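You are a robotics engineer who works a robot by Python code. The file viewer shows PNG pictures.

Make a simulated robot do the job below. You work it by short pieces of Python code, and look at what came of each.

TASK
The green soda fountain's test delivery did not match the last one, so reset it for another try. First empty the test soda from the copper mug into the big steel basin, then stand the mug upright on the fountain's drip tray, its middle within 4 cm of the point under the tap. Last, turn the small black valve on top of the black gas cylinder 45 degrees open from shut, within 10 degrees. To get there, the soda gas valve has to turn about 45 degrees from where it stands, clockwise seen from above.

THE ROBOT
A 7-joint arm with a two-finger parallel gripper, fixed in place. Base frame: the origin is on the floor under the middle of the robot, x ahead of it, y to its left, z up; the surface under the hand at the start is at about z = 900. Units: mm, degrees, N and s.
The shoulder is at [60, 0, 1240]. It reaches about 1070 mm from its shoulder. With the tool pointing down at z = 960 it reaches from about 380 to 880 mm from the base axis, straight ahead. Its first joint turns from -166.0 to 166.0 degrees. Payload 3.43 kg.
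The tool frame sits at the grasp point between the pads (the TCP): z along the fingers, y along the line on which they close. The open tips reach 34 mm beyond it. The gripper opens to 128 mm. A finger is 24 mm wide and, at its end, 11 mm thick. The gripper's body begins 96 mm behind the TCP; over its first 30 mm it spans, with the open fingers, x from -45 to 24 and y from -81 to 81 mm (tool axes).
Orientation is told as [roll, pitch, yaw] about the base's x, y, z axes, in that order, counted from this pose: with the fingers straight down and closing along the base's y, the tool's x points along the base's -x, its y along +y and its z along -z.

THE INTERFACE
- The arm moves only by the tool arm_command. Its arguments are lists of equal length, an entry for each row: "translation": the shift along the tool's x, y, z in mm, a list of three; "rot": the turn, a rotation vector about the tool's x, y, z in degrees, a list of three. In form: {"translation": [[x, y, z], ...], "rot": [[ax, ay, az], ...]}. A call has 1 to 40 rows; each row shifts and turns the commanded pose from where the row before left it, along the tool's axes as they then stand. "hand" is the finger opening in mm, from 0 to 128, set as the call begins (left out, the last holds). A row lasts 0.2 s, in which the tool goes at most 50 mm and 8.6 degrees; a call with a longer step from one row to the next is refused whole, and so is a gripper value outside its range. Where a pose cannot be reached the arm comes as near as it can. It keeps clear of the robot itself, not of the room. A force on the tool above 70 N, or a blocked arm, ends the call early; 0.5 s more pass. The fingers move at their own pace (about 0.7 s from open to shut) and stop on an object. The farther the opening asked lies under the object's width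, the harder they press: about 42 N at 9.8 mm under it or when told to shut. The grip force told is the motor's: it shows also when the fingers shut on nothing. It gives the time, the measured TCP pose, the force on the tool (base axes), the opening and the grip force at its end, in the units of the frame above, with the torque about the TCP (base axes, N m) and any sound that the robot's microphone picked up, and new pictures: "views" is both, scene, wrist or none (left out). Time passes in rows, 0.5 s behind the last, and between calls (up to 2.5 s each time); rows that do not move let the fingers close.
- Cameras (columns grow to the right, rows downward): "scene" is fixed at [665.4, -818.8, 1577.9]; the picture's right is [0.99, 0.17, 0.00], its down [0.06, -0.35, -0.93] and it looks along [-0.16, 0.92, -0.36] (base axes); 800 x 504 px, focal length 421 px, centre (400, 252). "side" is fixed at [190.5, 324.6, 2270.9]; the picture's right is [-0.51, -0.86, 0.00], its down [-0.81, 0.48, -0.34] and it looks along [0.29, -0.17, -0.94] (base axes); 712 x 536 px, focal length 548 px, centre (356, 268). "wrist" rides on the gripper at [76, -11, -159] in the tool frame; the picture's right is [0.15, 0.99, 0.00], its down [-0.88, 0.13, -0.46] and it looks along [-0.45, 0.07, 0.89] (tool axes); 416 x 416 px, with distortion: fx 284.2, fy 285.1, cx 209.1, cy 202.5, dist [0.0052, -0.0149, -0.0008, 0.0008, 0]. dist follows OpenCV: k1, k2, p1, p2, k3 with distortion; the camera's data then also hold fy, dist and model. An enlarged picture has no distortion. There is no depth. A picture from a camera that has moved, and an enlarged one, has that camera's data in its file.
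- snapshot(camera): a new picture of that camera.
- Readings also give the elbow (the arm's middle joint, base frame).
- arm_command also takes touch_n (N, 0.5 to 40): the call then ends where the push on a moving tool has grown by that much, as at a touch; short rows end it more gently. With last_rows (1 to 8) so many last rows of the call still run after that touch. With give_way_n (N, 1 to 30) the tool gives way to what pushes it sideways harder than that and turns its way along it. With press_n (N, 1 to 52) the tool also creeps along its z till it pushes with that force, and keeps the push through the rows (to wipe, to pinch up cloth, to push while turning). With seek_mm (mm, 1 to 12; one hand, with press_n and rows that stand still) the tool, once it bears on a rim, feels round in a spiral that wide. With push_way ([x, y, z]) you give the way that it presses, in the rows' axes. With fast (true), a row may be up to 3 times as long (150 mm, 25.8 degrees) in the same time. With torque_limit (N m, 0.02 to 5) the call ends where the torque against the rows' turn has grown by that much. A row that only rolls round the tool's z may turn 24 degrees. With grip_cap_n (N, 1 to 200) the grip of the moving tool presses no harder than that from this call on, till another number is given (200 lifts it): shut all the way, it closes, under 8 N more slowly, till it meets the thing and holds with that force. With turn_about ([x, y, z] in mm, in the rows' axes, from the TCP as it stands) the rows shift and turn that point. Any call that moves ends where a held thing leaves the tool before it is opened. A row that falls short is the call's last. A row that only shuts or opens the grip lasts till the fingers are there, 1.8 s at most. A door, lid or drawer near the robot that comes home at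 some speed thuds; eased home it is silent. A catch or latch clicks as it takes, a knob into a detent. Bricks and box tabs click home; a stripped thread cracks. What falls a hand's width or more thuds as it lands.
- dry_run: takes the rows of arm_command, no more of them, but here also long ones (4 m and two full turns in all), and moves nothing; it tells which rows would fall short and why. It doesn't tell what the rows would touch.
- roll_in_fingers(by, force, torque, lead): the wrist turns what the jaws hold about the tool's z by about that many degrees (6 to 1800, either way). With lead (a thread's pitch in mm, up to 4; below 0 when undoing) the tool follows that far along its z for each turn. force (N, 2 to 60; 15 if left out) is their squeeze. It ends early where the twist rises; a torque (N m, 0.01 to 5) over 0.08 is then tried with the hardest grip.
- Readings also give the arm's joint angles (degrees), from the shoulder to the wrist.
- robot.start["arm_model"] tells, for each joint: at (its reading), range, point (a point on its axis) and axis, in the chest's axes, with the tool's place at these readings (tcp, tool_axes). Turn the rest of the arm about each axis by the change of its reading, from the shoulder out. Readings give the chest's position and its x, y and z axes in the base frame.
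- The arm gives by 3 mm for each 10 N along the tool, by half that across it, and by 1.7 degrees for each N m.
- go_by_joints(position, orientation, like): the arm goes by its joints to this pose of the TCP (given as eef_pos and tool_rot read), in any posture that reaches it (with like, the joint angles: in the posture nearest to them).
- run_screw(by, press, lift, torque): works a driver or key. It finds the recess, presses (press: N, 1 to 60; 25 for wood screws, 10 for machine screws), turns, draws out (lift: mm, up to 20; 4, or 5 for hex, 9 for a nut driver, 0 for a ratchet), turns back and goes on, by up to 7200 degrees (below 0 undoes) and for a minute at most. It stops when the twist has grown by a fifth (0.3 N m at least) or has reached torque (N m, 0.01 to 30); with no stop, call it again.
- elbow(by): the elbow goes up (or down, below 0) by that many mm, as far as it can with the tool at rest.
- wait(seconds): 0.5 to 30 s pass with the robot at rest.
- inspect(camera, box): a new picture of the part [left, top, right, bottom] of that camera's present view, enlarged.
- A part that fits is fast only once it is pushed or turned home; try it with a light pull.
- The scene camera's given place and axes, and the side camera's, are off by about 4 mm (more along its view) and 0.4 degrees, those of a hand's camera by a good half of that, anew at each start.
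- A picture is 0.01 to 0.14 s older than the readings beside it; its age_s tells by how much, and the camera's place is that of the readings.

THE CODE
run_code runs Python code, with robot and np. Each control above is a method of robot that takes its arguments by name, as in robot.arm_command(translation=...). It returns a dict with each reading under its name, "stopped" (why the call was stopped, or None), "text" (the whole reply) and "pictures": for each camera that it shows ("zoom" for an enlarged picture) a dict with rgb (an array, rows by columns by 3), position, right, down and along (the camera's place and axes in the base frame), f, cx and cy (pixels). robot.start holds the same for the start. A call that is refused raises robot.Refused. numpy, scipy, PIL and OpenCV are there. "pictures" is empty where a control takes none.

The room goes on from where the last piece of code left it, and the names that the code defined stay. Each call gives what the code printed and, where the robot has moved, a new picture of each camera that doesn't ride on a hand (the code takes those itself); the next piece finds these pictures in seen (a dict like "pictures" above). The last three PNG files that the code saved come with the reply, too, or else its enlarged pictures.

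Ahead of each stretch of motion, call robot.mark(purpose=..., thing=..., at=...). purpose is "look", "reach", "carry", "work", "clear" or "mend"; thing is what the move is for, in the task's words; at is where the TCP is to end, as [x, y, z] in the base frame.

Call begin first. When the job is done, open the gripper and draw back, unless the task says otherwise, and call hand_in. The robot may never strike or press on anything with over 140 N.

Request:
begin()

```text
The code runs in /workdir/runs/start0.
t: 0.0
eef_pos: [507.5, -44.0, 1347.2]
tool_rot: [0.1, -0.1, 0.0]
force: [0.1, 0.1, -1.4]
wrist_torque: [0.0, -0.04, 0.0]
gripper_width: 128.1
grasp_force: 0.1
joint angles: [59.1, 113.2, -58.2, 103.0, 122.1, -112.5, 57.2]
elbow: [292.5, -319.1, 1434.2]
chest position: [59.6, -0.5, 1239.9]
chest axes: [[1.0, 0.0, 0.0001], [0.0, 1.0, 0.0001], [-0.0001, -0.0001, 1.0]]
at 0 s; pictures: scene, side
```

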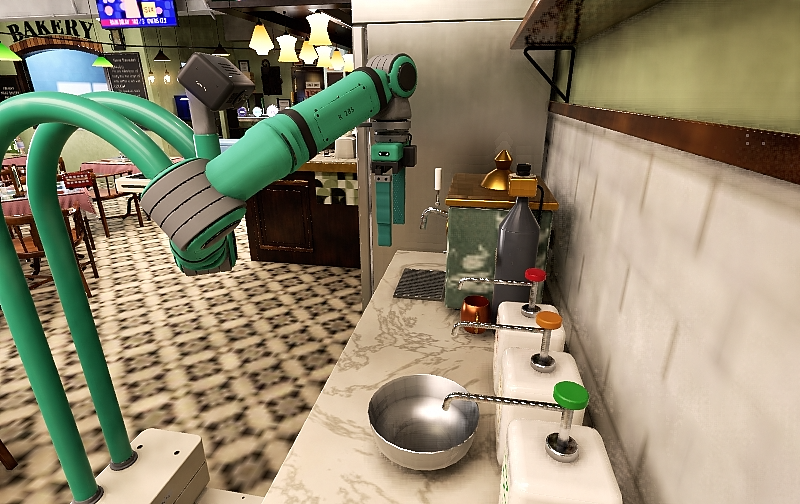

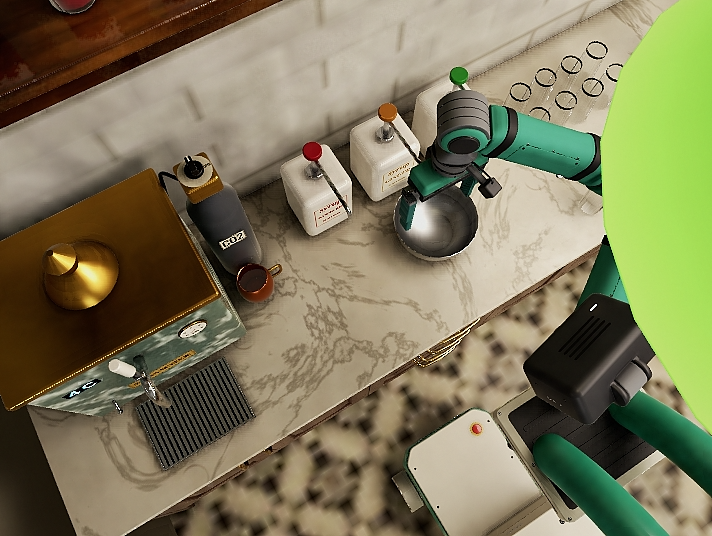

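```python
from PIL import Image
import cv2
print(robot.start.keys())
print(robot.start['arm_model'])
for k,v in robot.start['pictures'].items():
    print(k,{a:b for a,b in v.items() if a!='rgb'})
def save(p,name):
    Image.fromarray(p['rgb']).save(name)
z1=robot.inspect(camera='side',box=[200,230,320,330])
z2=robot.inspect(camera='side',box=[150,135,260,225])
z3=robot.inspect(camera='scene',box=[430,270,540,360])
print(z1['text'])
for z in (z1,z2,z3):
    p=z['pictures']['zoom'];print(p['rgb'].shape,{a:b for a,b in p.items() if a!='rgb'})
```

```text
dict_keys(['stopped', 'text', 't', 'eef_pos', 'tool_rot', 'force', 'wrist_torque', 'gripper_width', 'grasp_force', 'joint angles', 'elbow', 'chest position', 'chest axes', 'pictures', 'arm_model'])
{'at': [59.08, 113.16, -58.24, 103.02, 122.13, -112.48, 57.18], 'range': [[-164.0, 164.0], [-84.0, 124.0], [-147.0, 147.0], [2.0, 147.0], [-164.0, 164.0], [-115.0, 115.0], [-172.0, 172.0]], 'point': [[0.1, 0.1, 100.2], [0.1, 0.1, 0.2], [61.7, -102.8, 51.4], [230.7, -317.8, 190.7], [316.8, -247.6, 257.9], [448.0, -44.1, 358.2], [448.1, -44.1, 288.2]], 'axis': [[-0.0001, -0.0001, -1.0], [-0.8579, -0.5138, 0.0001], [0.4725, -0.7887, 0.3933], [-0.6233, 0.0164, 0.7818], [0.5006, 0.7764, 0.3829], [0.8402, -0.5423, 0.0009], [0.0011, 0.0, -1.0]], 'slides': [False, False, False, False, False, False, False], 'tcp': [448.3, -44.1, 107.2], 'tool_axes': [[-1.0, 0.0003, -0.0011], [0.0003, 1.0, 0.0], [0.0011, 0.0, -1.0]]}
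scene {'position': array([ 665.4, -818.8, 1577.9]), 'right': array([0.9851, 0.1717, 0.    ]), 'down': array([ 0.061 , -0.3503, -0.9347]), 'along': array([-0.1605,  0.9208, -0.3556]), 'f': 421.1, 'cx': 400.0, 'cy': 252.0, 'age_s': 0.087}
wrist {'position': array([ 431.4,  -55.7, 1505.6]), 'right': array([-1.458e-01,  9.893e-01, -8.000e-04]), 'down': array([0.8797, 0.13  , 0.4574]), 'along': array([ 0.4526,  0.0661, -0.8893]), 'f': 284.2, 'cx': 209.1, 'cy': 202.5, 'fy': 285.1, 'dist': array([ 0.0052, -0.0149, -0.0008,  0.0008,  0.    ]), 'model': 'radial', 'age_s': 0.051}
side {'position': array([ 190.5,  324.6, 2270.9]), 'right': array([-0.5108, -0.8597,  0.    ]), 'down': array([-0.8096,  0.481 , -0.3363]), 'along': array([ 0.2891, -0.1718, -0.9418]), 'f': 548.0, 'cx': 356.0, 'cy': 268.0, 'age_s': 0.1}
5.36 times; it has an f, cx and cy of its own
(536, 712, 3) {'position': array([ 190.5,  324.6, 2270.9]), 'right': array([-0.5108, -0.8597,  0.    ]), 'down': array([-0.8096,  0.481 , -0.3363]), 'along': array([ 0.2891, -0.1718, -0.9418]), 'f': 2937.4, 'cx': 870.6, 'cy': 203.7, 'age_s': 0.1}
(536, 712, 3) {'position': array([ 190.5,  324.6, 2270.9]), 'right': array([-0.5108, -0.8597,  0.    ]), 'down': array([-0.8096,  0.481 , -0.3363]), 'along': array([ 0.2891, -0.1718, -0.9418]), 'f': 3263.8, 'cx': 1255.3, 'cy': 792.1, 'age_s': 0.1}
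(504, 800, 3) {'position': array([ 665.4, -818.8, 1577.9]), 'right': array([0.9851, 0.1717, 0.    ]), 'down': array([ 0.061 , -0.3503, -0.9347]), 'along': array([-0.1605,  0.9208, -0.3556]), 'f': 2358.4, 'cx': -76.0, 'cy': -100.8, 'age_s': 0.087}
at 0 s; pictures: 002_zoom.png, 003_zoom.png, 004_zoom.png
```

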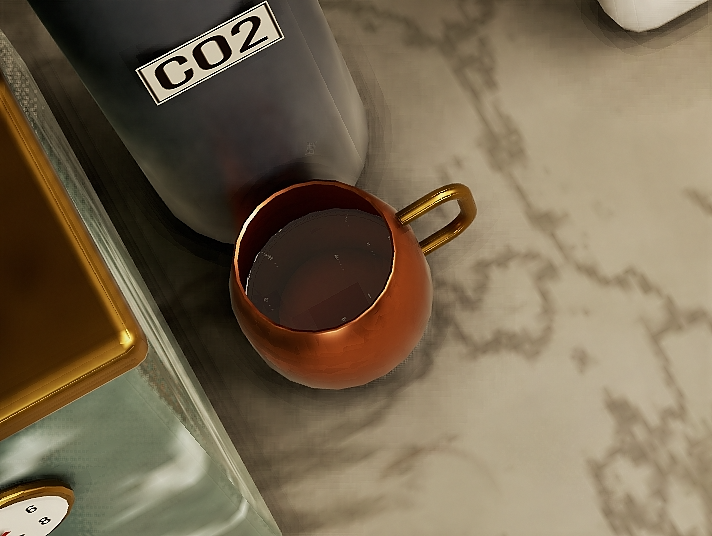

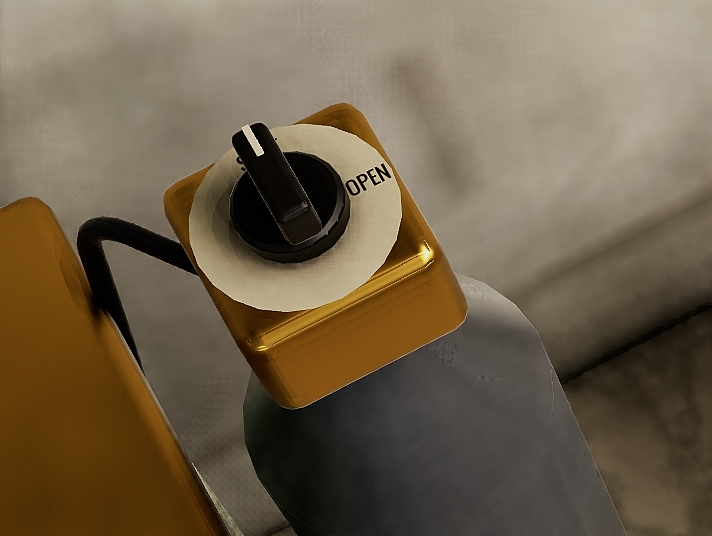

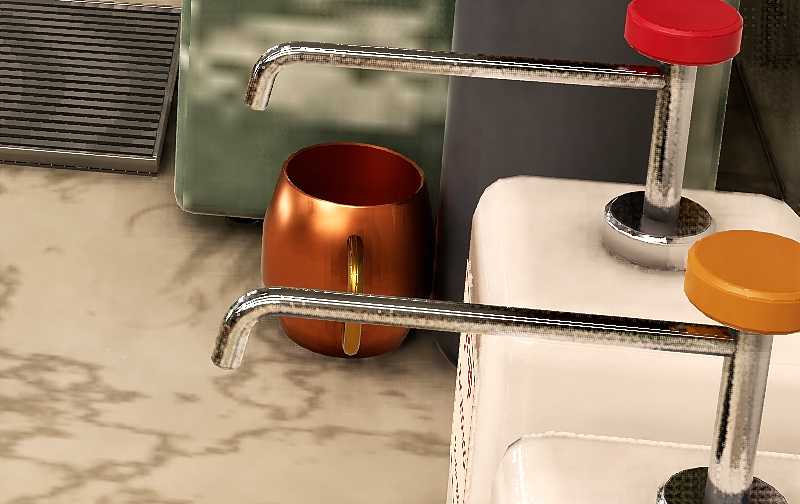

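```python
Z={'mug_side':z1['pictures']['zoom'],'valve_side':z2['pictures']['zoom'],'mug_scene':z3['pictures']['zoom']}
def zoom(name,cam,box):
    z=robot.inspect(camera=cam,box=box)['pictures']['zoom']; Z[name]=z; return z
zoom('tap_side','side',[80,330,280,480])
zoom('tap_scene','scene',[360,155,520,315])
zoom('valve_scene','scene',[470,140,580,220])
```

```text
at 0 s; pictures: 005_zoom.png, 006_zoom.png, 007_zoom.png
```

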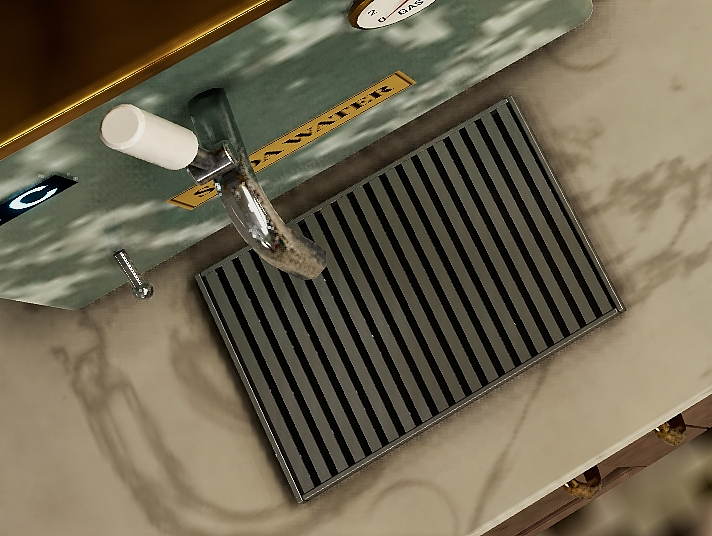

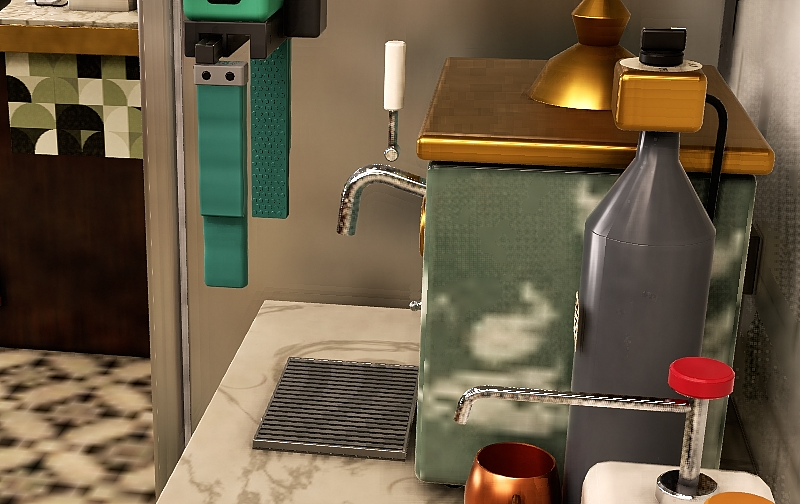

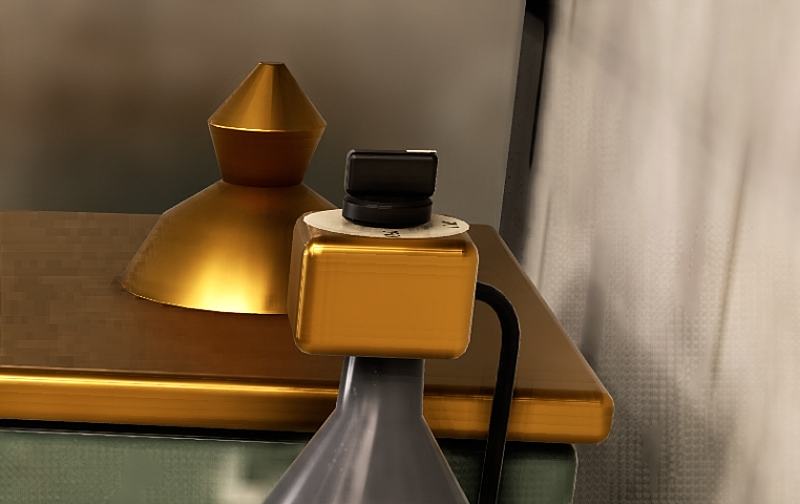

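```python
zoom('basin_side','side',[280,90,500,280])
zoom('basin_scene','scene',[350,350,530,490])
w=robot.snapshot(camera='wrist')['pictures']['wrist']
W0=w
Image.fromarray(w['rgb']).resize((832,832),Image.LANCZOS).save('w0.png')
save(Z['basin_side'],'b1.png');save(Z['basin_scene'],'b2.png')
```

```text
at 0 s; pictures: w0.png, b1.png, b2.png
```

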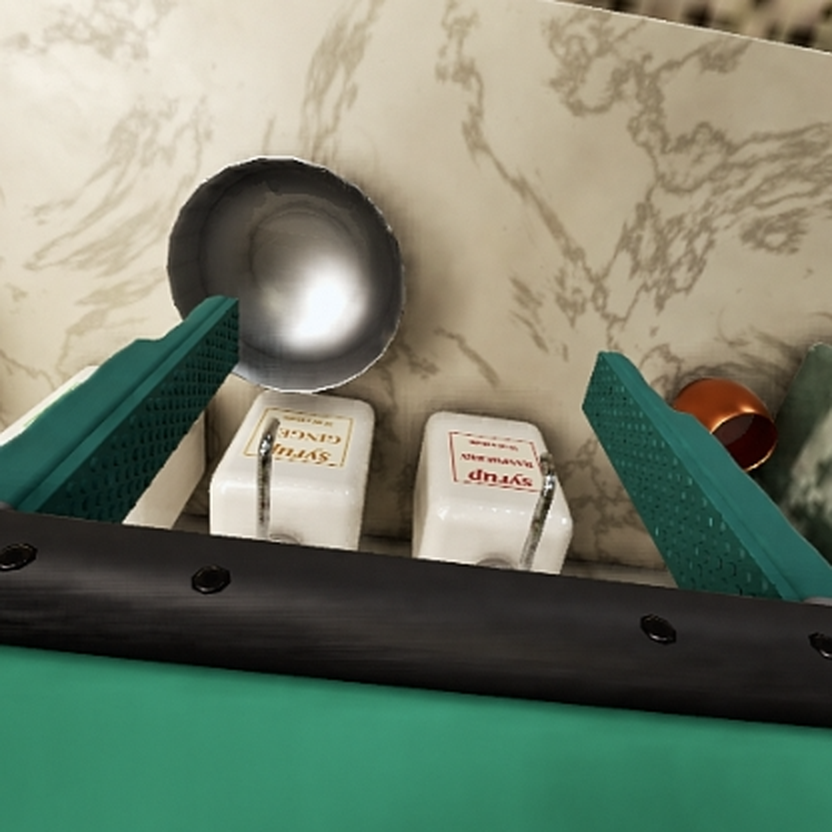

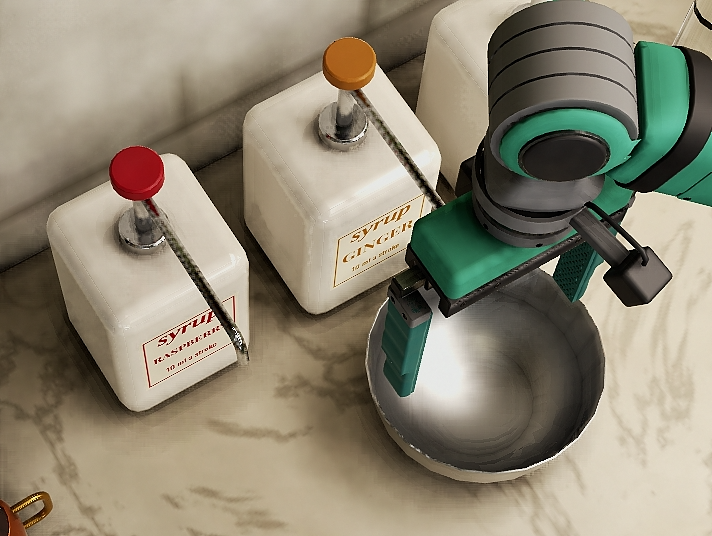

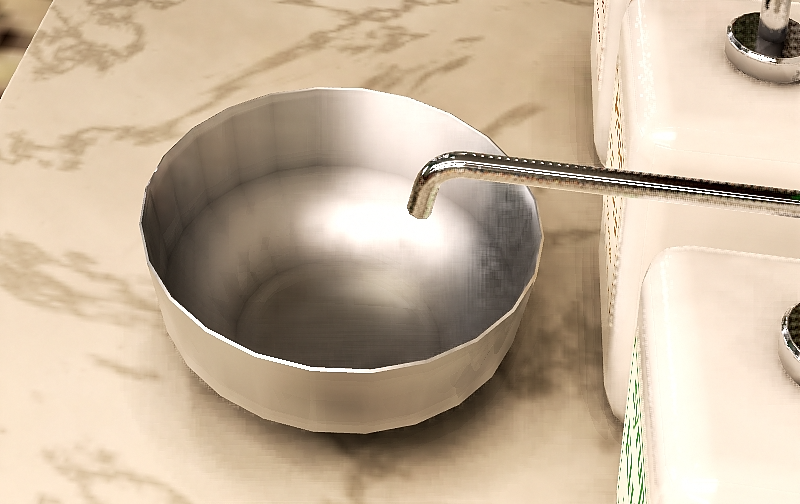

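```python
np.set_printoptions(precision=1,suppress=True,linewidth=160)
def ray(p,uv):
    u,v=uv
    if 'dist' in p and p.get('dist') is not None and np.any(p['dist']):
        K=np.array([[p['f'],0,p['cx']],[0,p.get('fy',p['f']),p['cy']],[0,0,1]])
        x,y=cv2.undistortPoints(np.array([[[u,v]]],float),K,np.array(p['dist']))[0,0]
    else:
        x=(u-p['cx'])/p['f'];y=(v-p['cy'])/p.get('fy',p['f'])
    d=x*np.array(p['right'])+y*np.array(p['down'])+np.array(p['along'])
    return np.array(p['position'],float),d/np.linalg.norm(d)
def tri(*obs):
    A=np.zeros((3,3));b=np.zeros(3);rs=[]
    for p,uv in obs:
        o,d=ray(p,uv);M=np.eye(3)-np.outer(d,d);A+=M;b+=M@o;rs.append((o,M))
    X=np.linalg.solve(A,b)
    return X,[round(float(np.linalg.norm(M@(X-o))),1) for o,M in rs]
def onz(p,uv,z):
    o,d=ray(p,uv);return o+d*(z-o[2])/d[2]
def proj(p,X):
    X=np.atleast_2d(X)-p['position']
    c=np.stack([X@p['right'],X@p['down'],X@p['along']],1)
    return np.stack([p['f']*c[:,0]/c[:,2]+p['cx'],p.get('fy',p['f'])*c[:,1]/c[:,2]+p['cy']],1)
S0=robot.start['pictures']
print('mug rim c',tri((Z['mug_side'],(315,256)),(Z['mug_scene'],(355,174))))
print('mug handle top root',tri((Z['mug_side'],(402,217)),(Z['mug_scene'],(355,240))))
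print('tap tip',tri((Z['tap_side'],(314,268)),(Z['tap_scene'],(346,233))))
print('tap lever top',tri((Z['tap_side'],(122,127)),(Z['tap_scene'],(395,43))))
print('tray c1',tri((Z['tap_side'],(623,309)),(Z['tap_scene'],(253,441))))
print('tray c2',tri((Z['tap_side'],(512,96)),(Z['tap_scene'],(406,451))))
print('tray c3',tri((Z['tap_side'],(301,501)),(Z['tap_scene'],(289,357))))
print('tray c4',onz(Z['tap_side'],(196,275),912))
print('valve tip',tri((Z['valve_side'],(249,126)),(Z['valve_scene'],(436,151))))
print('valve tail',tri((Z['valve_side'],(294,210)),(Z['valve_scene'],(349,151))))
print('valve dial',tri((Z['valve_side'],(296,217)),(Z['valve_scene'],(386,223))))
print('red cap',tri((Z['basin_side'],(137,168)),(Z['mug_scene'],(685,10))))
print('red spout',tri((Z['basin_side'],(243,360)),(Z['mug_scene'],(256,108))))
print('orange cap',tri((Z['basin_side'],(349,59)),(Z['mug_scene'],(755,265))))
print('orange spout',tri((W0,(272/2,422/2)),(Z['mug_scene'],(226,366))))
print('basin',tri((Z['basin_side'],(485,367)),(Z['basin_scene'],(342,224)),(W0,(286/2,274/2))))
print('green cap',tri((S0['side'],(459,74)),(S0['scene'],(571,391))))
print('fountain top corner',tri((Z['mug_side'],(140,350)),(Z['tap_scene'],(419,140))))
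```

```text
mug rim c (array([695.2, 324.4, 993.5]), [4.0, 4.0])
mug handle top root (array([696.9, 280.6, 978.1]), [3.3, 3.3])
tap tip (array([ 492.5,  599.5, 1120.1]), [8.3, 8.3])
tap lever top (array([ 543.1,  599.9, 1334.9]), [6.0, 6.0])
tray c1 (array([410.6, 479.9, 912.5]), [4.8, 4.8])
tray c2 (array([579.4, 480.4, 914.1]), [5.7, 5.7])
tray c3 (array([411. , 716.3, 914.3]), [6.3, 6.3])
tray c4 [573.9 717.3 912. ]
valve tip (array([ 805.6,  319.6, 1401.1]), [4.6, 4.6])
valve tail (array([ 771.7,  320.3, 1400.5]), [4.0, 4.0])
valve dial (array([ 789. ,  320.7, 1371.1]), [4.4, 4.4])
red cap (array([ 811.7,   70.6, 1206.4]), [2.6, 2.6])
red spout (array([ 647.2,   70.8, 1150.2]), [2.4, 2.4])
orange cap (array([ 811.1, -128.3, 1204.8]), [0.4, 0.4])
orange spout (array([ 645. , -130.1, 1149.6]), [3.3, 3.3])
basin (array([ 590.9, -155. ,  982.3]), [2.9, 7.0, 9.9])
green cap (array([ 811.4, -327.7, 1205.3]), [0.3, 0.3])
fountain top corner (array([ 585.2,  393.8, 1280.8]), [6.1, 6.1])
at 0 s; pictures: none, as the robot has not moved
```

```python
zoom('hand_scene','scene',[330,120,450,255])
zoom('hand_side','side',[385,140,515,238])
zoom('mug_wrist','wrist',[320,150,416,260])
```

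```text
at 0 s; pictures: 011_zoom.png, 012_zoom.png, 013_zoom.png
```

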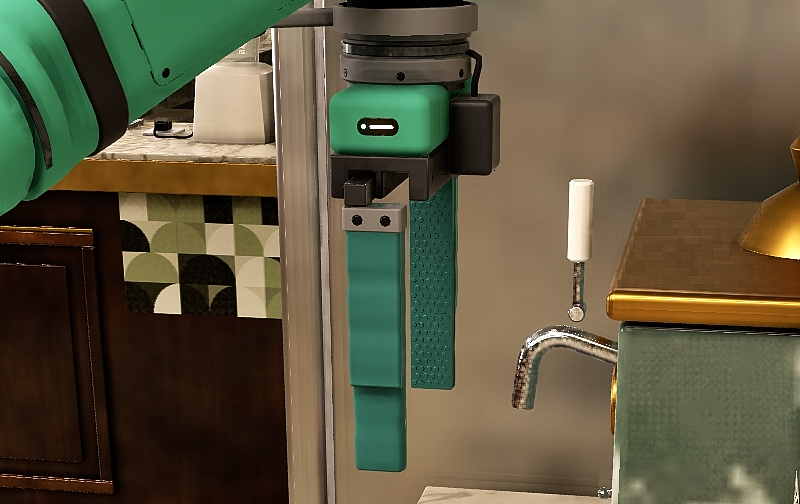

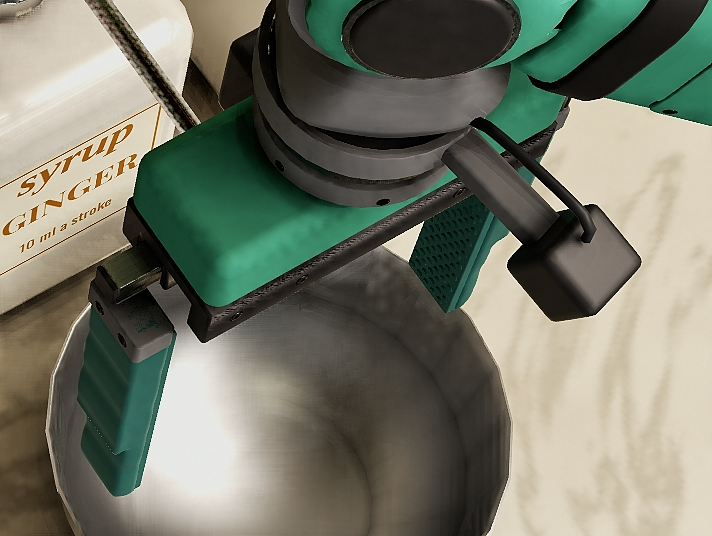

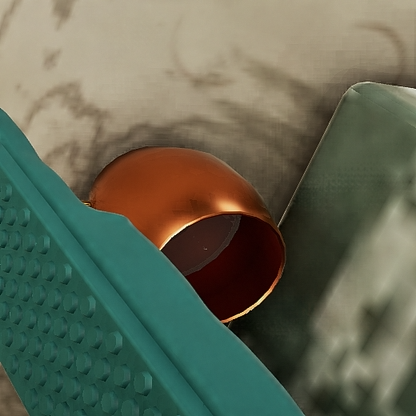

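```python
zoom('wrist_scene','scene',[280,30,480,200])
zoom('shelf_scene','scene',[480,0,720,200])
zoom('area_side','side',[130,130,400,340])
```

```text
at 0 s; pictures: 014_zoom.png, 015_zoom.png, 016_zoom.png
```

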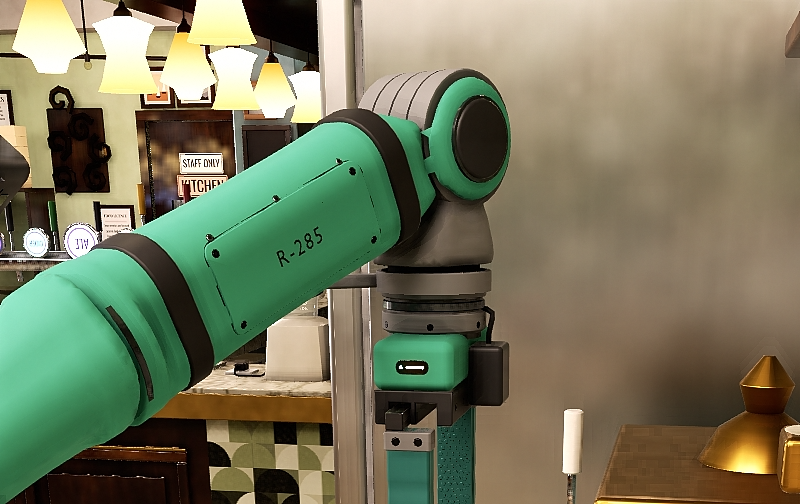

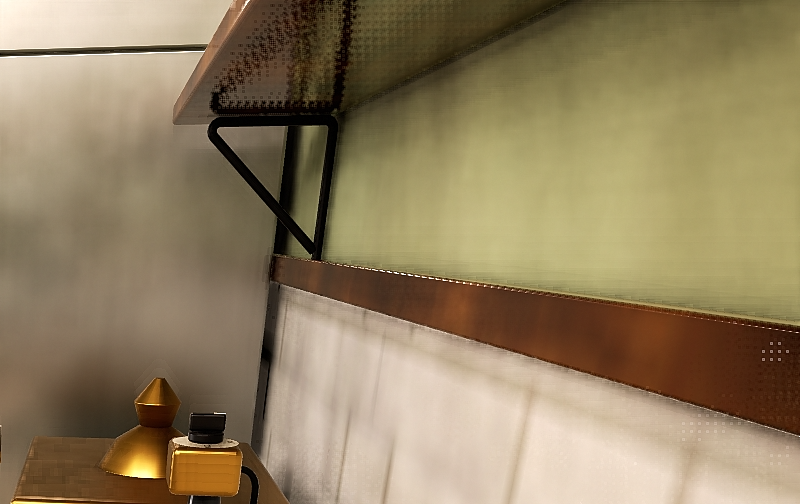

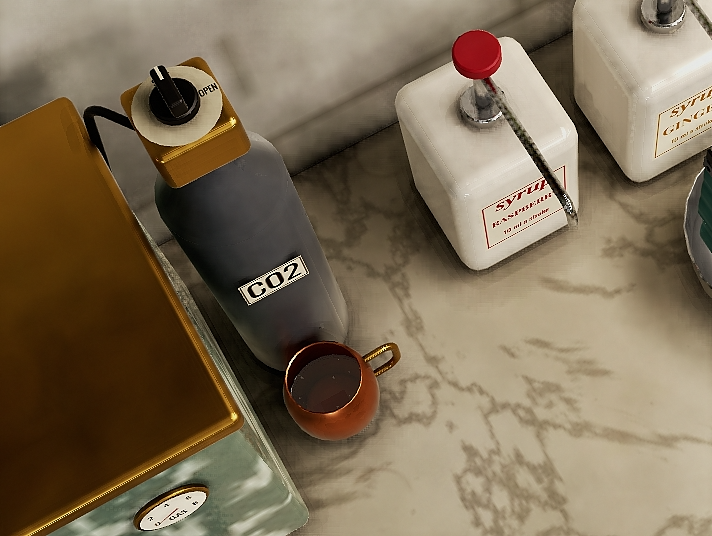

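```python
from scipy.spatial.transform import Rotation as Rot
from scipy.optimize import least_squares
camname=lambda k:'wrist' if 'wrist' in k and k!='wrist_scene' else ('side' if k.endswith('side') else 'scene')
Z['S_side']=S0['side'];Z['S_scene']=S0['scene'];Z['S_wrist']=W0
def adj(p,d):
    q=dict(p);R=Rot.from_rotvec(np.radians(d[3:])).as_matrix()
    q['position']=np.array(p['position'])+d[:3]
    for k in('right','down','along'):q[k]=R@np.array(p[k])
    return q
tx,ty,tz=507.6,-44.0,1347.2
known=[('hand_scene',(356,470),(tx-12,ty-75,tz-34)),('hand_scene',(404,470),(tx+12,ty-75,tz-34)),
('hand_scene',(412,388),(tx-12,ty+64,tz-34)),('hand_scene',(454,388),(tx+12,ty+64,tz-34)),
('hand_side',(114,497),(tx-12,ty+75,tz-34)),('hand_side',(134,490),(tx-12,ty+64,tz-34)),
('hand_side',(409,279),(tx+12,ty-64,tz-34)),('hand_side',(444,313),(tx-12,ty-64,tz-34))]
for k,uv,X in known: print(k,uv,proj(Z[k],np.array(X)))
pts={'rim':[('mug_side',(315,256)),('mug_scene',(355,174))],
'tap':[('tap_side',(314,268)),('tap_scene',(346,233))],
'lever':[('tap_side',(122,127)),('tap_scene',(395,43))],
't1':[('tap_side',(623,309)),('tap_scene',(253,441))],
't2':[('tap_side',(512,96)),('tap_scene',(406,451))],
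't3':[('tap_side',(301,501)),('tap_scene',(289,357))],
'vtip':[('valve_side',(249,126)),('valve_scene',(436,151))],
'vtail':[('valve_side',(294,210)),('valve_scene',(349,151))],
'dial':[('valve_side',(296,217)),('valve_scene',(386,223))],
'red':[('basin_side',(137,168)),('mug_scene',(685,10))],
'redsp':[('basin_side',(243,360)),('mug_scene',(256,108)),('S_wrist',(546/2,455/2))],
'orange':[('basin_side',(349,59)),('mug_scene',(755,265))],
'orsp':[('S_wrist',(272/2,420/2)),('mug_scene',(226,366))],
'green':[('S_side',(459,74)),('S_scene',(571,391))],
'fcorner_bot':[('mug_wrist',(352,84)),('mug_scene',(178,208)),('area_side',(308,528))]}
names=list(pts)
X0=np.array([tri(*[(Z[k],uv) for k,uv in pts[n]])[0] for n in names])
ci={'scene':0,'side':1,'wrist':2}
def res(x):
    D=x[:18].reshape(3,6);X=x[18:].reshape(-1,3);r=[]
    for i,s in enumerate((1,1,.6)):r+=list(D[i,:3]/(4*s))+list(D[i,3:]/(.35*s))
    def e(k,uv,P,s):
        o,d=ray(adj(Z[k],D[ci[camname(k)]]),uv);v=P-o;return list((v-d*(v@d))/s)
    for k,uv,P in known:r+=e(k,uv,np.array(P),1.0)
    for n,P in zip(names,X):
        for k,uv in pts[n]:r+=e(k,uv,P,3 if n in('fcorner_bot','redsp','orsp') else 1.2)
    g=dict(zip(names,X))
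    r+=[(g['t1'][2]-g['t3'][2])/1,(g['t1'][2]-g['t2'][2])/1,(g['red'][2]-g['green'][2])/1.5]
    return np.array(r)
sol=least_squares(res,np.r_[np.zeros(18),X0.ravel()])
D=sol.x[:18].reshape(3,6);print(np.round(D,2).tolist(),sol.cost)
for n,P in zip(names,sol.x[18:].reshape(-1,3)):print(n,P)
def C(k):return adj(Z[k],D[ci[camname(k)]])
```

```text
hand_scene (356, 470) [[340.6 476.2]]
hand_scene (404, 470) [[388.9 479.1]]
hand_scene (412, 388) [[396.4 392.9]]
hand_scene (454, 388) [[438.  395.1]]
hand_side (114, 497) [[120.  509.5]]
hand_side (134, 490) [[146.7 494.7]]
hand_side (409, 279) [[412.  273.6]]
hand_side (444, 313) [[450.3 325.6]]
[[0.01, -1.69, 0.55, -0.22, -0.1, 0.58], [0.11, -0.99, -0.76, 0.01, 0.13, -0.1], [-0.49, -0.38, -0.02, -0.05, 0.07, 0.08]] 27.136791759320104
rim [688.3 322.1 990.8]
tap [ 484.6  597.1 1116.2]
lever [ 535.1  597.1 1332.2]
t1 [403.1 477.  908.4]
t2 [572.2 478.5 908.9]
t3 [402.6 714.3 908.5]
vtip [ 797.7  317.8 1400.1]
vtail [ 763.9  318.4 1399.3]
dial [ 781.3  318.8 1369.9]
red [ 805.5   69.  1204.7]
redsp [ 640.9   69.5 1147.5]
orange [ 805.9 -129.7 1203.4]
orsp [ 640.8 -131.4 1147.6]
green [ 807.2 -329.  1204.3]
fcorner_bot [589.6 407.2 914.8]
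at 0 s; pictures: none, as the robot has not moved
```

```python
def fitcirc(obs,x0):
    def r(x):
        return np.array([np.linalg.norm(onz(C(k),uv,x[2])[:2]-x[:2])-x[3] for k,uvs in obs for uv in uvs])
    s=least_squares(r,x0);return s.x,np.abs(s.fun).max()
print('rim',fitcirc([('mug_side',[(234,262),(250,215),(290,186),(325,181),(365,192),(392,222),(396,255),(384,295),(350,325),(310,334),(270,325),(243,298)]),
('mug_scene',[(283,168),(300,150),(345,142),(395,152),(426,180),(405,201),(360,207),(310,197)]),('mug_wrist',[(162,248),(190,222),(232,212),(268,222),(285,255),(272,293),(230,321)])],[688,322,990,37]))
print('basin',fitcirc([('basin_side',[(366,360),(380,420),(430,462),(490,473),(560,455),(598,405),(604,365),(590,318)]),
('basin_scene',[(140,225),(165,150),(250,99),(340,87),(440,109),(520,180),(543,240),(505,320),(400,368),(300,367),(200,325)]),
('S_wrist',[(167/2,265/2),(200/2,187/2),(280/2,156/2),(365/2,195/2),(405/2,280/2),(375/2,360/2),(310/2,392/2)])],[590,-155,982,112]))
# mug profile from scene silhouette (plane through mug axis facing camera)
def onplane(p,uv,P,n):
    o,d=ray(p,uv);return o+d*((np.array(P)-o)@n)/(d@n)
for uv in[(283,170),(270,205),(262,245),(262,275),(272,310),(288,338),(427,182),(433,220),(436,260),(428,310),(408,342),(355,358),(437,300),(441,160),(440,345)]:
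    print(uv,onplane(C('mug_scene'),uv,[688,322,0],np.array([0,1,0])))
print('handle')
for uv in[(400,217),(430,200),(455,188),(467,197),(470,213),(458,229),(423,248),(477,210),(460,183)]:
    print(uv,onplane(C('mug_side'),uv,[688.5,0,0],np.array([1,0,0])))
for uv,y in[((355,236),280),((354,260),250),((352,300),245),((351,355),250),((345,320),245),((361,320),245)]:
    print(uv,onplane(C('mug_scene'),uv,[0,y,0],np.array([0,1,0])))
print('cyl')
for uv in[(583,240),(715,240),(568,460),(640,135),(680,135),(616,70),(705,70),(616,128),(705,128)]:
    print(uv,onplane(C('tap_scene'),uv,[0,319,0],np.array([0,1,0])))
print('jar',[onz(C('area_side'),uv,z) for uv,z in[((478,270),900),((578,218),900),((455,195),1100),((577,130),1100),((397,95),1100),((512,38),1100)]])
print('fount top',[onz(C('area_side'),uv,1280) for uv in[(243,425),(68,98)]])
print('fount', tri((C('mug_side'),(140,350)),(C('tap_scene'),(419,140))))
```

```text
rim (array([687.8, 322.6, 990.8,  37.4]), np.float64(2.4070955244255074))
basin (array([ 590. , -155. ,  987.5,  109.1]), np.float64(3.3725343249365523))
(283, 170) [650.3 322.  989.5]
(270, 205) [644.5 322.  967.8]
(262, 245) [641.5 322.  943. ]
(262, 275) [642.5 322.  924.5]
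(272, 310) [649.  322.  903.3]
(288, 338) [658.7 322.  886.6]
(427, 182) [725.9 322.  989.6]
(433, 220) [730.7 322.  967.4]
(436, 260) [734.1 322.  943.4]
(428, 310) [732.3 322.  912.4]
(408, 342) [723.2 322.  891.4]
(355, 358) [695.6 322.  878.1]
(437, 300) [736.5 322.  919.1]
(441, 160) [ 732.1  322.  1003.3]
(440, 345) [740.3 322.  891.4]
handle
(400, 217) [688.5 279.4 982.3]
(430, 200) [688.5 263.6 983. ]
(455, 188) [688.5 250.7 981.2]
(467, 197) [688.5 246.9 963.3]
(470, 213) [688.5 248.3 942.6]
(458, 229) [688.5 256.5 931.2]
(423, 248) [688.5 275.5 931.5]
(477, 210) [688.5 244.7 941.6]
(460, 183) [688.5 247.7 983.7]
(355, 236) [689.7 280.  976.6]
(354, 260) [689.4 250.  979.2]
(352, 300) [689.8 245.  959. ]
(351, 355) [691.5 250.  923.8]
(345, 320) [687.1 245.  947. ]
(361, 320) [695.1 245.  947.9]
cyl
(583, 240) [ 731.3  319.  1213.5]
(715, 240) [ 842.   319.  1220.3]
(568, 460) [735.4 319.  997.1]
(640, 135) [ 770.6  319.  1309.5]
(680, 135) [ 803.2  319.  1311. ]
(616, 70) [ 745.8  319.  1363.9]
(705, 70) [ 817.2  319.  1366.5]
(616, 128) [ 750.3  319.  1314.7]
(705, 128) [ 822.7  319.  1317.9]
jar [array([746.7, 126.5, 900. ]), array([744.5,   4.4, 900. ]), array([ 741.9,  136.7, 1100. ]), array([ 742.3,    5.4, 1100. ]), array([ 861.9,  133.1, 1100. ]), array([ 860.2,    8.4, 1100. ])]
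fount top [array([ 573.1,  390.6, 1280. ]), array([ 891.3,  390.5, 1280. ])]
fount (array([ 578. ,  391.5, 1278.3]), [1.0, 1.0])
at 0 s; pictures: none, as the robot has not moved
```

```python
AM=robot.start['arm_model'];CH=np.array(robot.start['chest position'])
q0=np.array(AM['at']);QR=np.array(AM['range']);AP=np.array(AM['point']);AX=np.array(AM['axis']);AX/=np.linalg.norm(AX,axis=1)[:,None]
T0=np.array(AM['tcp']);RT0=np.array(AM['tool_axes']).T
def fk(q,full=False):
    R=np.eye(3);t=np.zeros(3);P=[];A=[]
    for i in range(7):
        P.append(R@AP[i]+t+CH);A.append(R@AX[i])
        Ri=Rot.from_rotvec(AX[i]*np.radians(q[i]-q0[i])).as_matrix()
        t=R@(AP[i]-Ri@AP[i])+t;R=R@Ri
    if full:return R@T0+t+CH,R@RT0,np.array(P),np.array(A)
    return R@T0+t+CH,R@RT0
def ik(p,R,qs,w=0.02):
    def r(q):
        a,b=fk(q);return np.r_[a-p,np.degrees(Rot.from_matrix(b@R.T).as_rotvec())*4,w*(q-qs)]
    s=least_squares(r,np.clip(qs,QR[:,0]+.1,QR[:,1]-.1),bounds=(QR[:,0],QR[:,1]));return s.x,np.linalg.norm(s.fun[:6])
RB=np.diag([-1.,1,-1])
def R_of(rpy):return Rot.from_euler('xyz',rpy,degrees=True).as_matrix()@RB
def rpy_of(R):return Rot.from_matrix(R@RB.T).as_euler('xyz',degrees=True)
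def Rhp(h,p,roll=0):
    h,p=np.radians([h,p]);z=np.array([np.cos(p)*np.cos(h),np.cos(p)*np.sin(h),-np.sin(p)]);x=np.array([np.sin(p)*np.cos(h),np.sin(p)*np.sin(h),np.cos(p)])
    return np.stack([x,np.cross(z,x),z],1)@Rot.from_euler('z',roll,degrees=True).as_matrix()
from scipy.spatial.transform import Slerp
def rows_from(p,R,path):
    T=[];W=[]
    for p1,R1 in path:
        T.append((R.T@(np.array(p1)-p)).tolist());W.append(np.degrees(Rot.from_matrix(R.T@R1).as_rotvec()).tolist());p,R=np.array(p1,float),R1
    return T,W
cur_p=np.array(robot.start['eef_pos']);cur_R=R_of(robot.start['tool_rot'])
Rg=Rhp(8,18);pg=np.array([675,320.5,958.])
pre=pg-Rg[:,2]*130
for sgn in(1,-1):
    # heading/pitch/roll interpolation
    q=q0.copy();print('sgn',sgn)
    for s in np.linspace(0,1,11)[1:]:
        R=Rhp(8*s,90-72*s,sgn*180*(1-s));p=cur_p+(pre-cur_p)*s
        q,e=ik(p,R,q);print(round(s,1),q,round(e,1),fk(q,1)[2][3])
path=[(cur_p+(pre-cur_p)*s,Rhp(8*s,90-72*s,180*(1-s))) for s in np.linspace(0,1,31)[1:]]
T,W=rows_from(cur_p,cur_R,path);print(robot.dry_run(translation=T,rot=W))
path=[(cur_p+(pre-cur_p)*s,Rhp(8*s,90-72*s,-180*(1-s))) for s in np.linspace(0,1,31)[1:]]
T,W=rows_from(cur_p,cur_R,path);print(robot.dry_run(translation=T,rot=W))
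```

```text
sgn 1
0.1 [  56.5  108.7  -56.7  111.6  114.8 -108.4   45.8] 0.0 [ 311.3 -319.  1400.5]
0.2 [  53.7  105.1  -57.1  119.6  106.6 -104.6   33.9] 0.0 [ 331.9 -313.9 1374.7]
0.3 [  50.9  102.7  -59.6  126.9   97.5 -100.9   22. ] 0.0 [ 351.5 -303.9 1355.5]
0.4 [ 47.8 101.6 -64.5 133.2  87.2 -97.2  10.7] 0.0 [ 370.2 -288.8 1344.5]
0.5 [ 44.1 102.  -71.9 138.3  75.4 -93.8   0.6] 0.0 [ 390.  -266.7 1342.7]
0.6 [ 38.9 103.6 -81.7 141.8  62.3 -91.6  -8.1] 0.0 [ 412.7 -233.4 1348. ]
0.7 [ 31.5 105.6 -93.5 143.1  48.6 -91.7 -15.6] 0.0 [ 438.3 -184.9 1354.8]
0.8 [  22.   107.  -106.3  142.    36.1  -94.2  -22.9] 0.0 [ 462.8 -120.9 1356.4]
0.9 [  11.   107.1 -118.9  138.4   26.4  -98.3  -31. ] 0.0 [ 480.   -46.  1348.8]
1.0 [  -0.3  105.6 -130.2  132.5   20.3 -102.9  -40.1] 0.0 [ 485.3   32.8 1331.3]
sgn -1
0.1 [  60.2  114.4  -60.6  111.6  118.1 -101.8   78.4] 0.0 [ 283.1 -319.3 1437.4]
0.2 [ 60.1 115.6 -63.4 119.6 112.3 -92.  101.4] 0.0 [ 282.4 -315.3 1444.5]
0.3 [ 58.4 116.8 -67.1 126.9 104.1 -83.8 126.8] 0.0 [ 291.4 -305.2 1449.8]
0.4 [ 54.2 116.7 -71.8 133.2  92.7 -79.3 154.7] 0.0 [ 314.8 -288.3 1446.4]
0.5 [  36.2   82.6  -60.9  138.2   67.8 -115.   172. ] 3.4 [ 430.4 -228.  1203.6]
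0.6 [  33.8   64.1  -61.5  142.8   43.2 -115.   172. ] 38.2 [ 411.2 -193.1 1067.3]
0.7 [  25.    42.6  -61.6  145.2    9.4 -115.   172. ] 36.5 [354.  -98.4 933. ]
0.8 [   1.9   27.4  -45.1  142.   -16.9 -114.2  172. ] 0.0 [286.2  20.9 867.6]
0.9 [-71.6  14.3  32.1 138.4 -33.2 -86.4 172. ] 0.1 [124.4 125.9 827.3]
1.0 [-117.4   35.    89.1  132.5  -34.6  -52.5  172. ] 0.0 [-19.5 239.9 884.4]
{'stopped': None, 'text': 'every row is in reach', 'every row is in reach': '', 'pictures': {}}
{'stopped': None, 'text': 'would fall short: row 16, 17, 18, 19, 20, 21, 22, 23, 24, 25, 26, 27, 28, 30 (row 16: joint 6, 7 at its end (1 is at the shoulder); short by 17.0 mm and 6.0 degrees; another posture of the arm reaches the last pose)', 'would fall short': 'row 16, 17, 18, 19, 20, 21, 22, 23, 24, 25, 26, 27, 28, 30 (row 16: joint 6, 7 at its end (1 is at the shoulder); short by 17.0 mm and 6.0 degrees; another posture of the arm reaches the last pose)', 'pictures': {}}
at 0 s; pictures: scene, side
```

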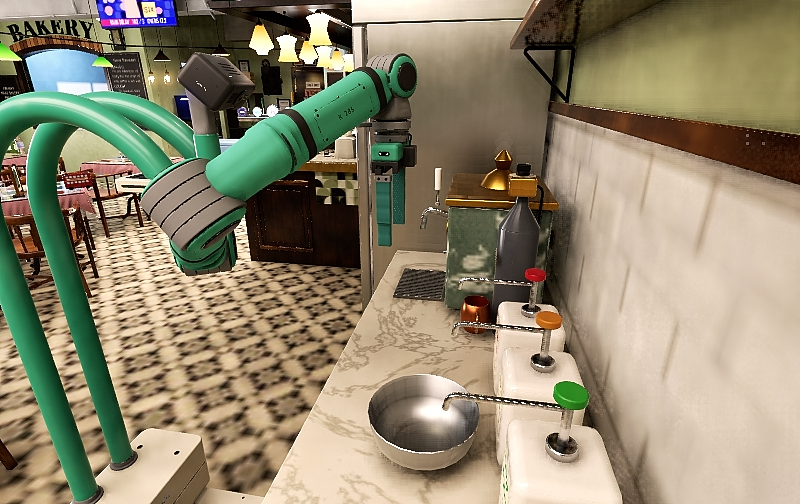

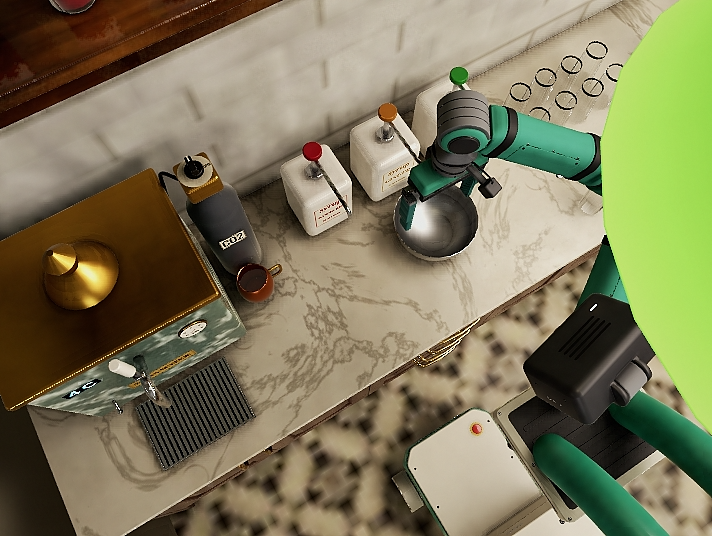

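```python
def follow(q,path,show=4):
    out=[]
    for i,(p,R) in enumerate(path):
        q,e=ik(np.array(p,float),R,q);out.append(q)
        if show and((i+1)%show==0 or i==len(path)-1):print(i+1,np.array(p),q,round(e,1),fk(q,1)[2][3])
    return q
def lin(p0,R0,p1,R1,n):
    sl=Slerp([0,1],Rot.from_matrix([R0,R1]));return[(p0+(np.array(p1)-p0)*s,sl(s).as_matrix()) for s in np.linspace(0,1,n+1)[1:]]
Rg=Rhp(10,18);pg=np.array([688,322.5,955.])-Rg[:,2]*12;pre=pg-Rg[:,2]*110
path=[(cur_p+(pre-cur_p)*s,Rhp(10*s,90-72*s,180*(1-s))) for s in np.linspace(0,1,31)[1:]]
qpre=follow(q0,path,30);qg=follow(qpre,lin(pre,Rg,pg,Rg,5),5)
for h in(-45,-30,-15,0,20):
    print('heading',h)
    mid=np.array([590,250,1040.]);q=follow(qg,lin(pg,Rg,mid,Rg,4),0)
    Rb=Rhp(h,18);pb=np.array([565,-155,1060.])+Rb[:,1]*45
    q=follow(q,lin(mid,Rg,pb,Rb,12),6)
    q2=follow(q,[(pb,Rhp(h,18,-r)) for r in np.linspace(0,150,11)],11)
    Rt=Rhp(45,18);pt=np.array([480,590,970.])
    q=follow(q,lin(pb,Rb,pt,Rt,16),4)
```

```text
30 [573.7 302.4 992.7] [   3.1  104.4 -129.8  130.7   15.8  -98.8  -43.7] 0.0 [ 488.2    7.8 1322.9]
5 [676.8 320.5 958.7] [   3.4  102.2 -132.5  114.2   12.7  -83.7  -46.2] 0.0 [ 491.4    4.  1304.7]
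heading -45
6 [ 561.6   31.6 1050. ] [  27.7  113.5 -129.5  147.    25.  -108.6  -33.7] 0.3 [ 436.2 -162.8 1389.8]
12 [ 533.2 -186.8 1060. ] [  56.   110.1 -123.3  145.8   26.1 -111.4  -39.2] 0.0 [ 320.2 -326.4 1368.2]
11 [ 533.2 -186.8 1060. ] [  42.6  124.  -138.3  145.8   34.3 -101.2 -171.2] 0.0 [ 355.7 -235.9 1457.9]
4 [ 519.9    7.4 1037.5] [  19.1  113.3 -136.5  147.    35.3 -115.   -20.4] 20.9 [ 456.9 -108.6 1385.1]
8 [ 506.6  201.6 1015. ] [   0.6  110.7 -135.9  145.3   27.6 -112.5  -25.8] 0.0 [ 477.    23.5 1366. ]
12 [493.3 395.8 992.5] [ -13.4  109.4 -135.6  132.2   18.5  -97.4  -36.1] 0.0 [ 461.3  124.4 1356.8]
16 [480. 590. 970.] [ -23.7  106.6 -136.3  112.     7.8  -72.2  -43.6] 0.0 [ 437.6  195.7 1336.3]
heading -30
6 [ 566.2   28.  1050. ] [  36.7  108.2 -126.   147.    12.5 -104.3  -46.4] 11.2 [ 416.3 -225.5 1352.8]
12 [ 542.5 -194.  1060. ] [  87.8   49.3  -95.1  147.   -10.1  -93.9 -121.2] 10.2 [ 112.6 -325.9  954.2]
11 [ 542.5 -194.  1060. ] [  45.8  124.  -147.   147.    11.7  -96.3 -172. ] 17.8 [ 339.9 -257.2 1454.8]
4 [ 526.9    2.  1037.5] [  78.    22.  -105.6  147.   -32.4  -87.1 -141.3] 40.4 [ 129.6 -141.5  833. ]
8 [ 511.2  198.  1015. ] [  54.4   22.7 -104.2  147.   -29.9  -89.  -140. ] 4.0 [ 183.7 -106.2  835.2]
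12 [495.6 394.  992.5] [  20.3   25.1  -85.8  133.3  -24.4  -81.7 -137. ] 0.0 [248.8 -27.3 847.6]
16 [480. 590. 970.] [  -4.7   38.3  -75.3  112.   -13.1  -67.6 -129.4] 0.0 [332.6  61.4 905.1]
heading -15
6 [ 571.7   25.8 1050. ] [  46.9  103.3 -123.   147.     1.3  -94.1  -58.4] 16.0 [ 377.  -289.8 1318.3]
12 [ 553.4 -198.5 1060. ] [  99.2   57.4  -97.4  147.     5.2  -71.4 -123. ] 0.8 [  41.1 -365.4 1001.4]
11 [ 553.4 -198.5 1060. ] [  59.5  124.  -147.   145.7  -14.6  -81.6 -172. ] 40.3 [ 271.3 -316.1 1454.9]
4 [ 535.    -1.3 1037.5] [  91.6   32.  -108.6  147.    -9.7  -69.  -141.9] 45.4 [  92.  -220.7  864.7]
8 [ 516.7  195.8 1015. ] [  59.6   29.2 -106.4  147.   -20.3  -82.  -137.9] 11.8 [ 195.3 -154.9  855. ]
12 [498.3 392.9 992.5] [  24.6   27.6  -88.8  134.1  -19.6  -78.8 -137.1] 0.0 [260.3 -47.6 855.3]
16 [480. 590. 970.] [  -4.3   39.3  -76.4  112.   -12.9  -67.8 -128.2] 0.0 [338.2  60.1 909.5]
heading 0
6 [ 577.5   25.  1050. ] [  51.2  108.3 -126.4  147.    -6.1  -81.   -56.2] 12.5 [ 348.5 -307.3 1353.7]
12 [ 565. -200. 1060.] [  93.9  101.4 -116.   141.8  -12.6  -45.2  -72.4] 0.0 [  66.8 -431.4 1308.7]
11 [ 565. -200. 1060.] [  71.3  124.  -146.3  138.5  -42.2  -61.  -172. ] 28.7 [ 202.6 -352.4 1455.1]
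4 [ 543.8   -2.5 1037.5] [  81.9   77.  -113.8  147.    -7.6  -55.2  -99.2] 27.9 [ 155.6 -410.8 1126.4]
8 [ 522.5  195.  1015. ] [  61.    42.4 -107.4  147.   -10.1  -74.5 -129.8] 11.9 [ 230.9 -230.1  910.8]
12 [501.2 392.5 992.5] [  27.4   36.9  -94.2  134.5  -14.4  -77.4 -130. ] 0.0 [307.5 -83.6 890.5]
16 [480. 590. 970.] [  -2.9   43.8  -81.1  112.   -12.   -69.  -122.8] 0.0 [362.4  55.3 930.6]
heading 20
6 [ 585.2   26.4 1050. ] [  43.1  124.  -142.3  146.5  -18.9  -72.3  -35.9] 0.0 [ 353.1 -240.6 1456.4]
12 [ 580.4 -197.3 1060. ] [  79.9  123.5 -137.6  130.5  -66.   -39.3  -12.7] 0.0 [ 153.  -368.5 1455.3]
11 [ 580.4 -197.3 1060. ] [  79.3  124.  -138.3  130.5  -66.2  -40.  -162.2] 0.0 [ 156.2 -366.1 1458. ]
4 [ 555.3   -0.5 1037.5] [  59.1  120.  -140.3  145.3  -39.8  -56.5  -38.5] 0.0 [ 283.  -323.5 1430.6]
8 [ 530.2  196.4 1015. ] [  36.9  103.9 -130.5  147.   -17.6  -72.9  -60.1] 0.0 [ 420.6 -233.1 1318.6]
12 [505.1 393.2 992.5] [  10.9   94.8 -122.9  134.5   -5.3  -80.7  -65.1] 0.0 [ 493.2  -49.1 1254.6]
16 [480. 590. 970.] [ -10.8   89.5 -117.3  112.     1.4  -74.2  -68.3] 0.0 [ 479.7  116.3 1217.5]
at 0 s; pictures: none, as the robot has not moved
```

```python
cmd_p=cur_p.copy();cmd_R=cur_R.copy();last=None
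def ease(n,a=0.25):
    t=(np.arange(n)+.5)/n;v=np.minimum(1,np.minimum(t,1-t)/a);v=np.sin(v*np.pi/2);return np.cumsum(v)/v.sum()
def report(r):
    print({k:r[k] for k in('t','stopped','eef_pos','tool_rot','force','wrist_torque','gripper_width','grasp_force','joint angles','elbow') if k in r})
    for k in r:
        if 'sound' in k or 'heard' in k:print(k,r[k])
def dry(path):
    T,W=rows_from(cmd_p,cmd_R,path);print('max step',round(max(np.linalg.norm(T,axis=1)),1),round(max(np.linalg.norm(W,axis=1)),1),len(T),robot.dry_run(translation=T,rot=W)['text'])
def move(path,**kw):
    global cmd_p,cmd_R,last
    T,W=rows_from(cmd_p,cmd_R,path)
    r=robot.arm_command(translation=T,rot=W,**kw);last=r;report(r)
    if r['stopped']:
        cmd_p=np.array(r['eef_pos']);cmd_R=R_of(r['tool_rot']);print(r['text'])
    else: cmd_p,cmd_R=np.array(path[-1][0],float),path[-1][1]
    print('err',np.array(r['eef_pos'])-cmd_p,np.degrees(Rot.from_matrix(R_of(r['tool_rot'])@cmd_R.T).as_rotvec()))
    return r
path=[(cur_p+(pre-cur_p)*s+np.array([15,-25,0])*np.sin(np.pi*s),Rhp(10*s,90-72*s,180*(1-s))) for s in ease(29,.18)]
dry(path)
robot.mark(purpose='reach',thing='copper mug',at=pg.tolist())
r=move(path,hand=104,views='wrist')
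Z['pre_wrist']=r['pictures']['wrist']
Image.fromarray(Z['pre_wrist']['rgb']).resize((832,832),Image.LANCZOS).save('w1.png')
```

```text
max step 21.7 8.0 29 every row is in reach
{'t': 6.3, 'stopped': None, 'eef_pos': [573.9, 301.6, 991.8], 'tool_rot': [0.9, 72.0, -169.3], 'force': [-1.1, 0.1, -0.6], 'wrist_torque': [-0.03, -0.02, -0.03], 'gripper_width': 103.9, 'grasp_force': 0.0, 'joint angles': [4.4, 102.8, -128.5, 130.7, 14.7, -99.5, -46.0], 'elbow': [490.7, -2.0, 1314.6]}
err [ 0.2 -0.8 -0.9] [-0.3 -0.  -0.2]
at 6 s; pictures: scene, side, w1.png
```

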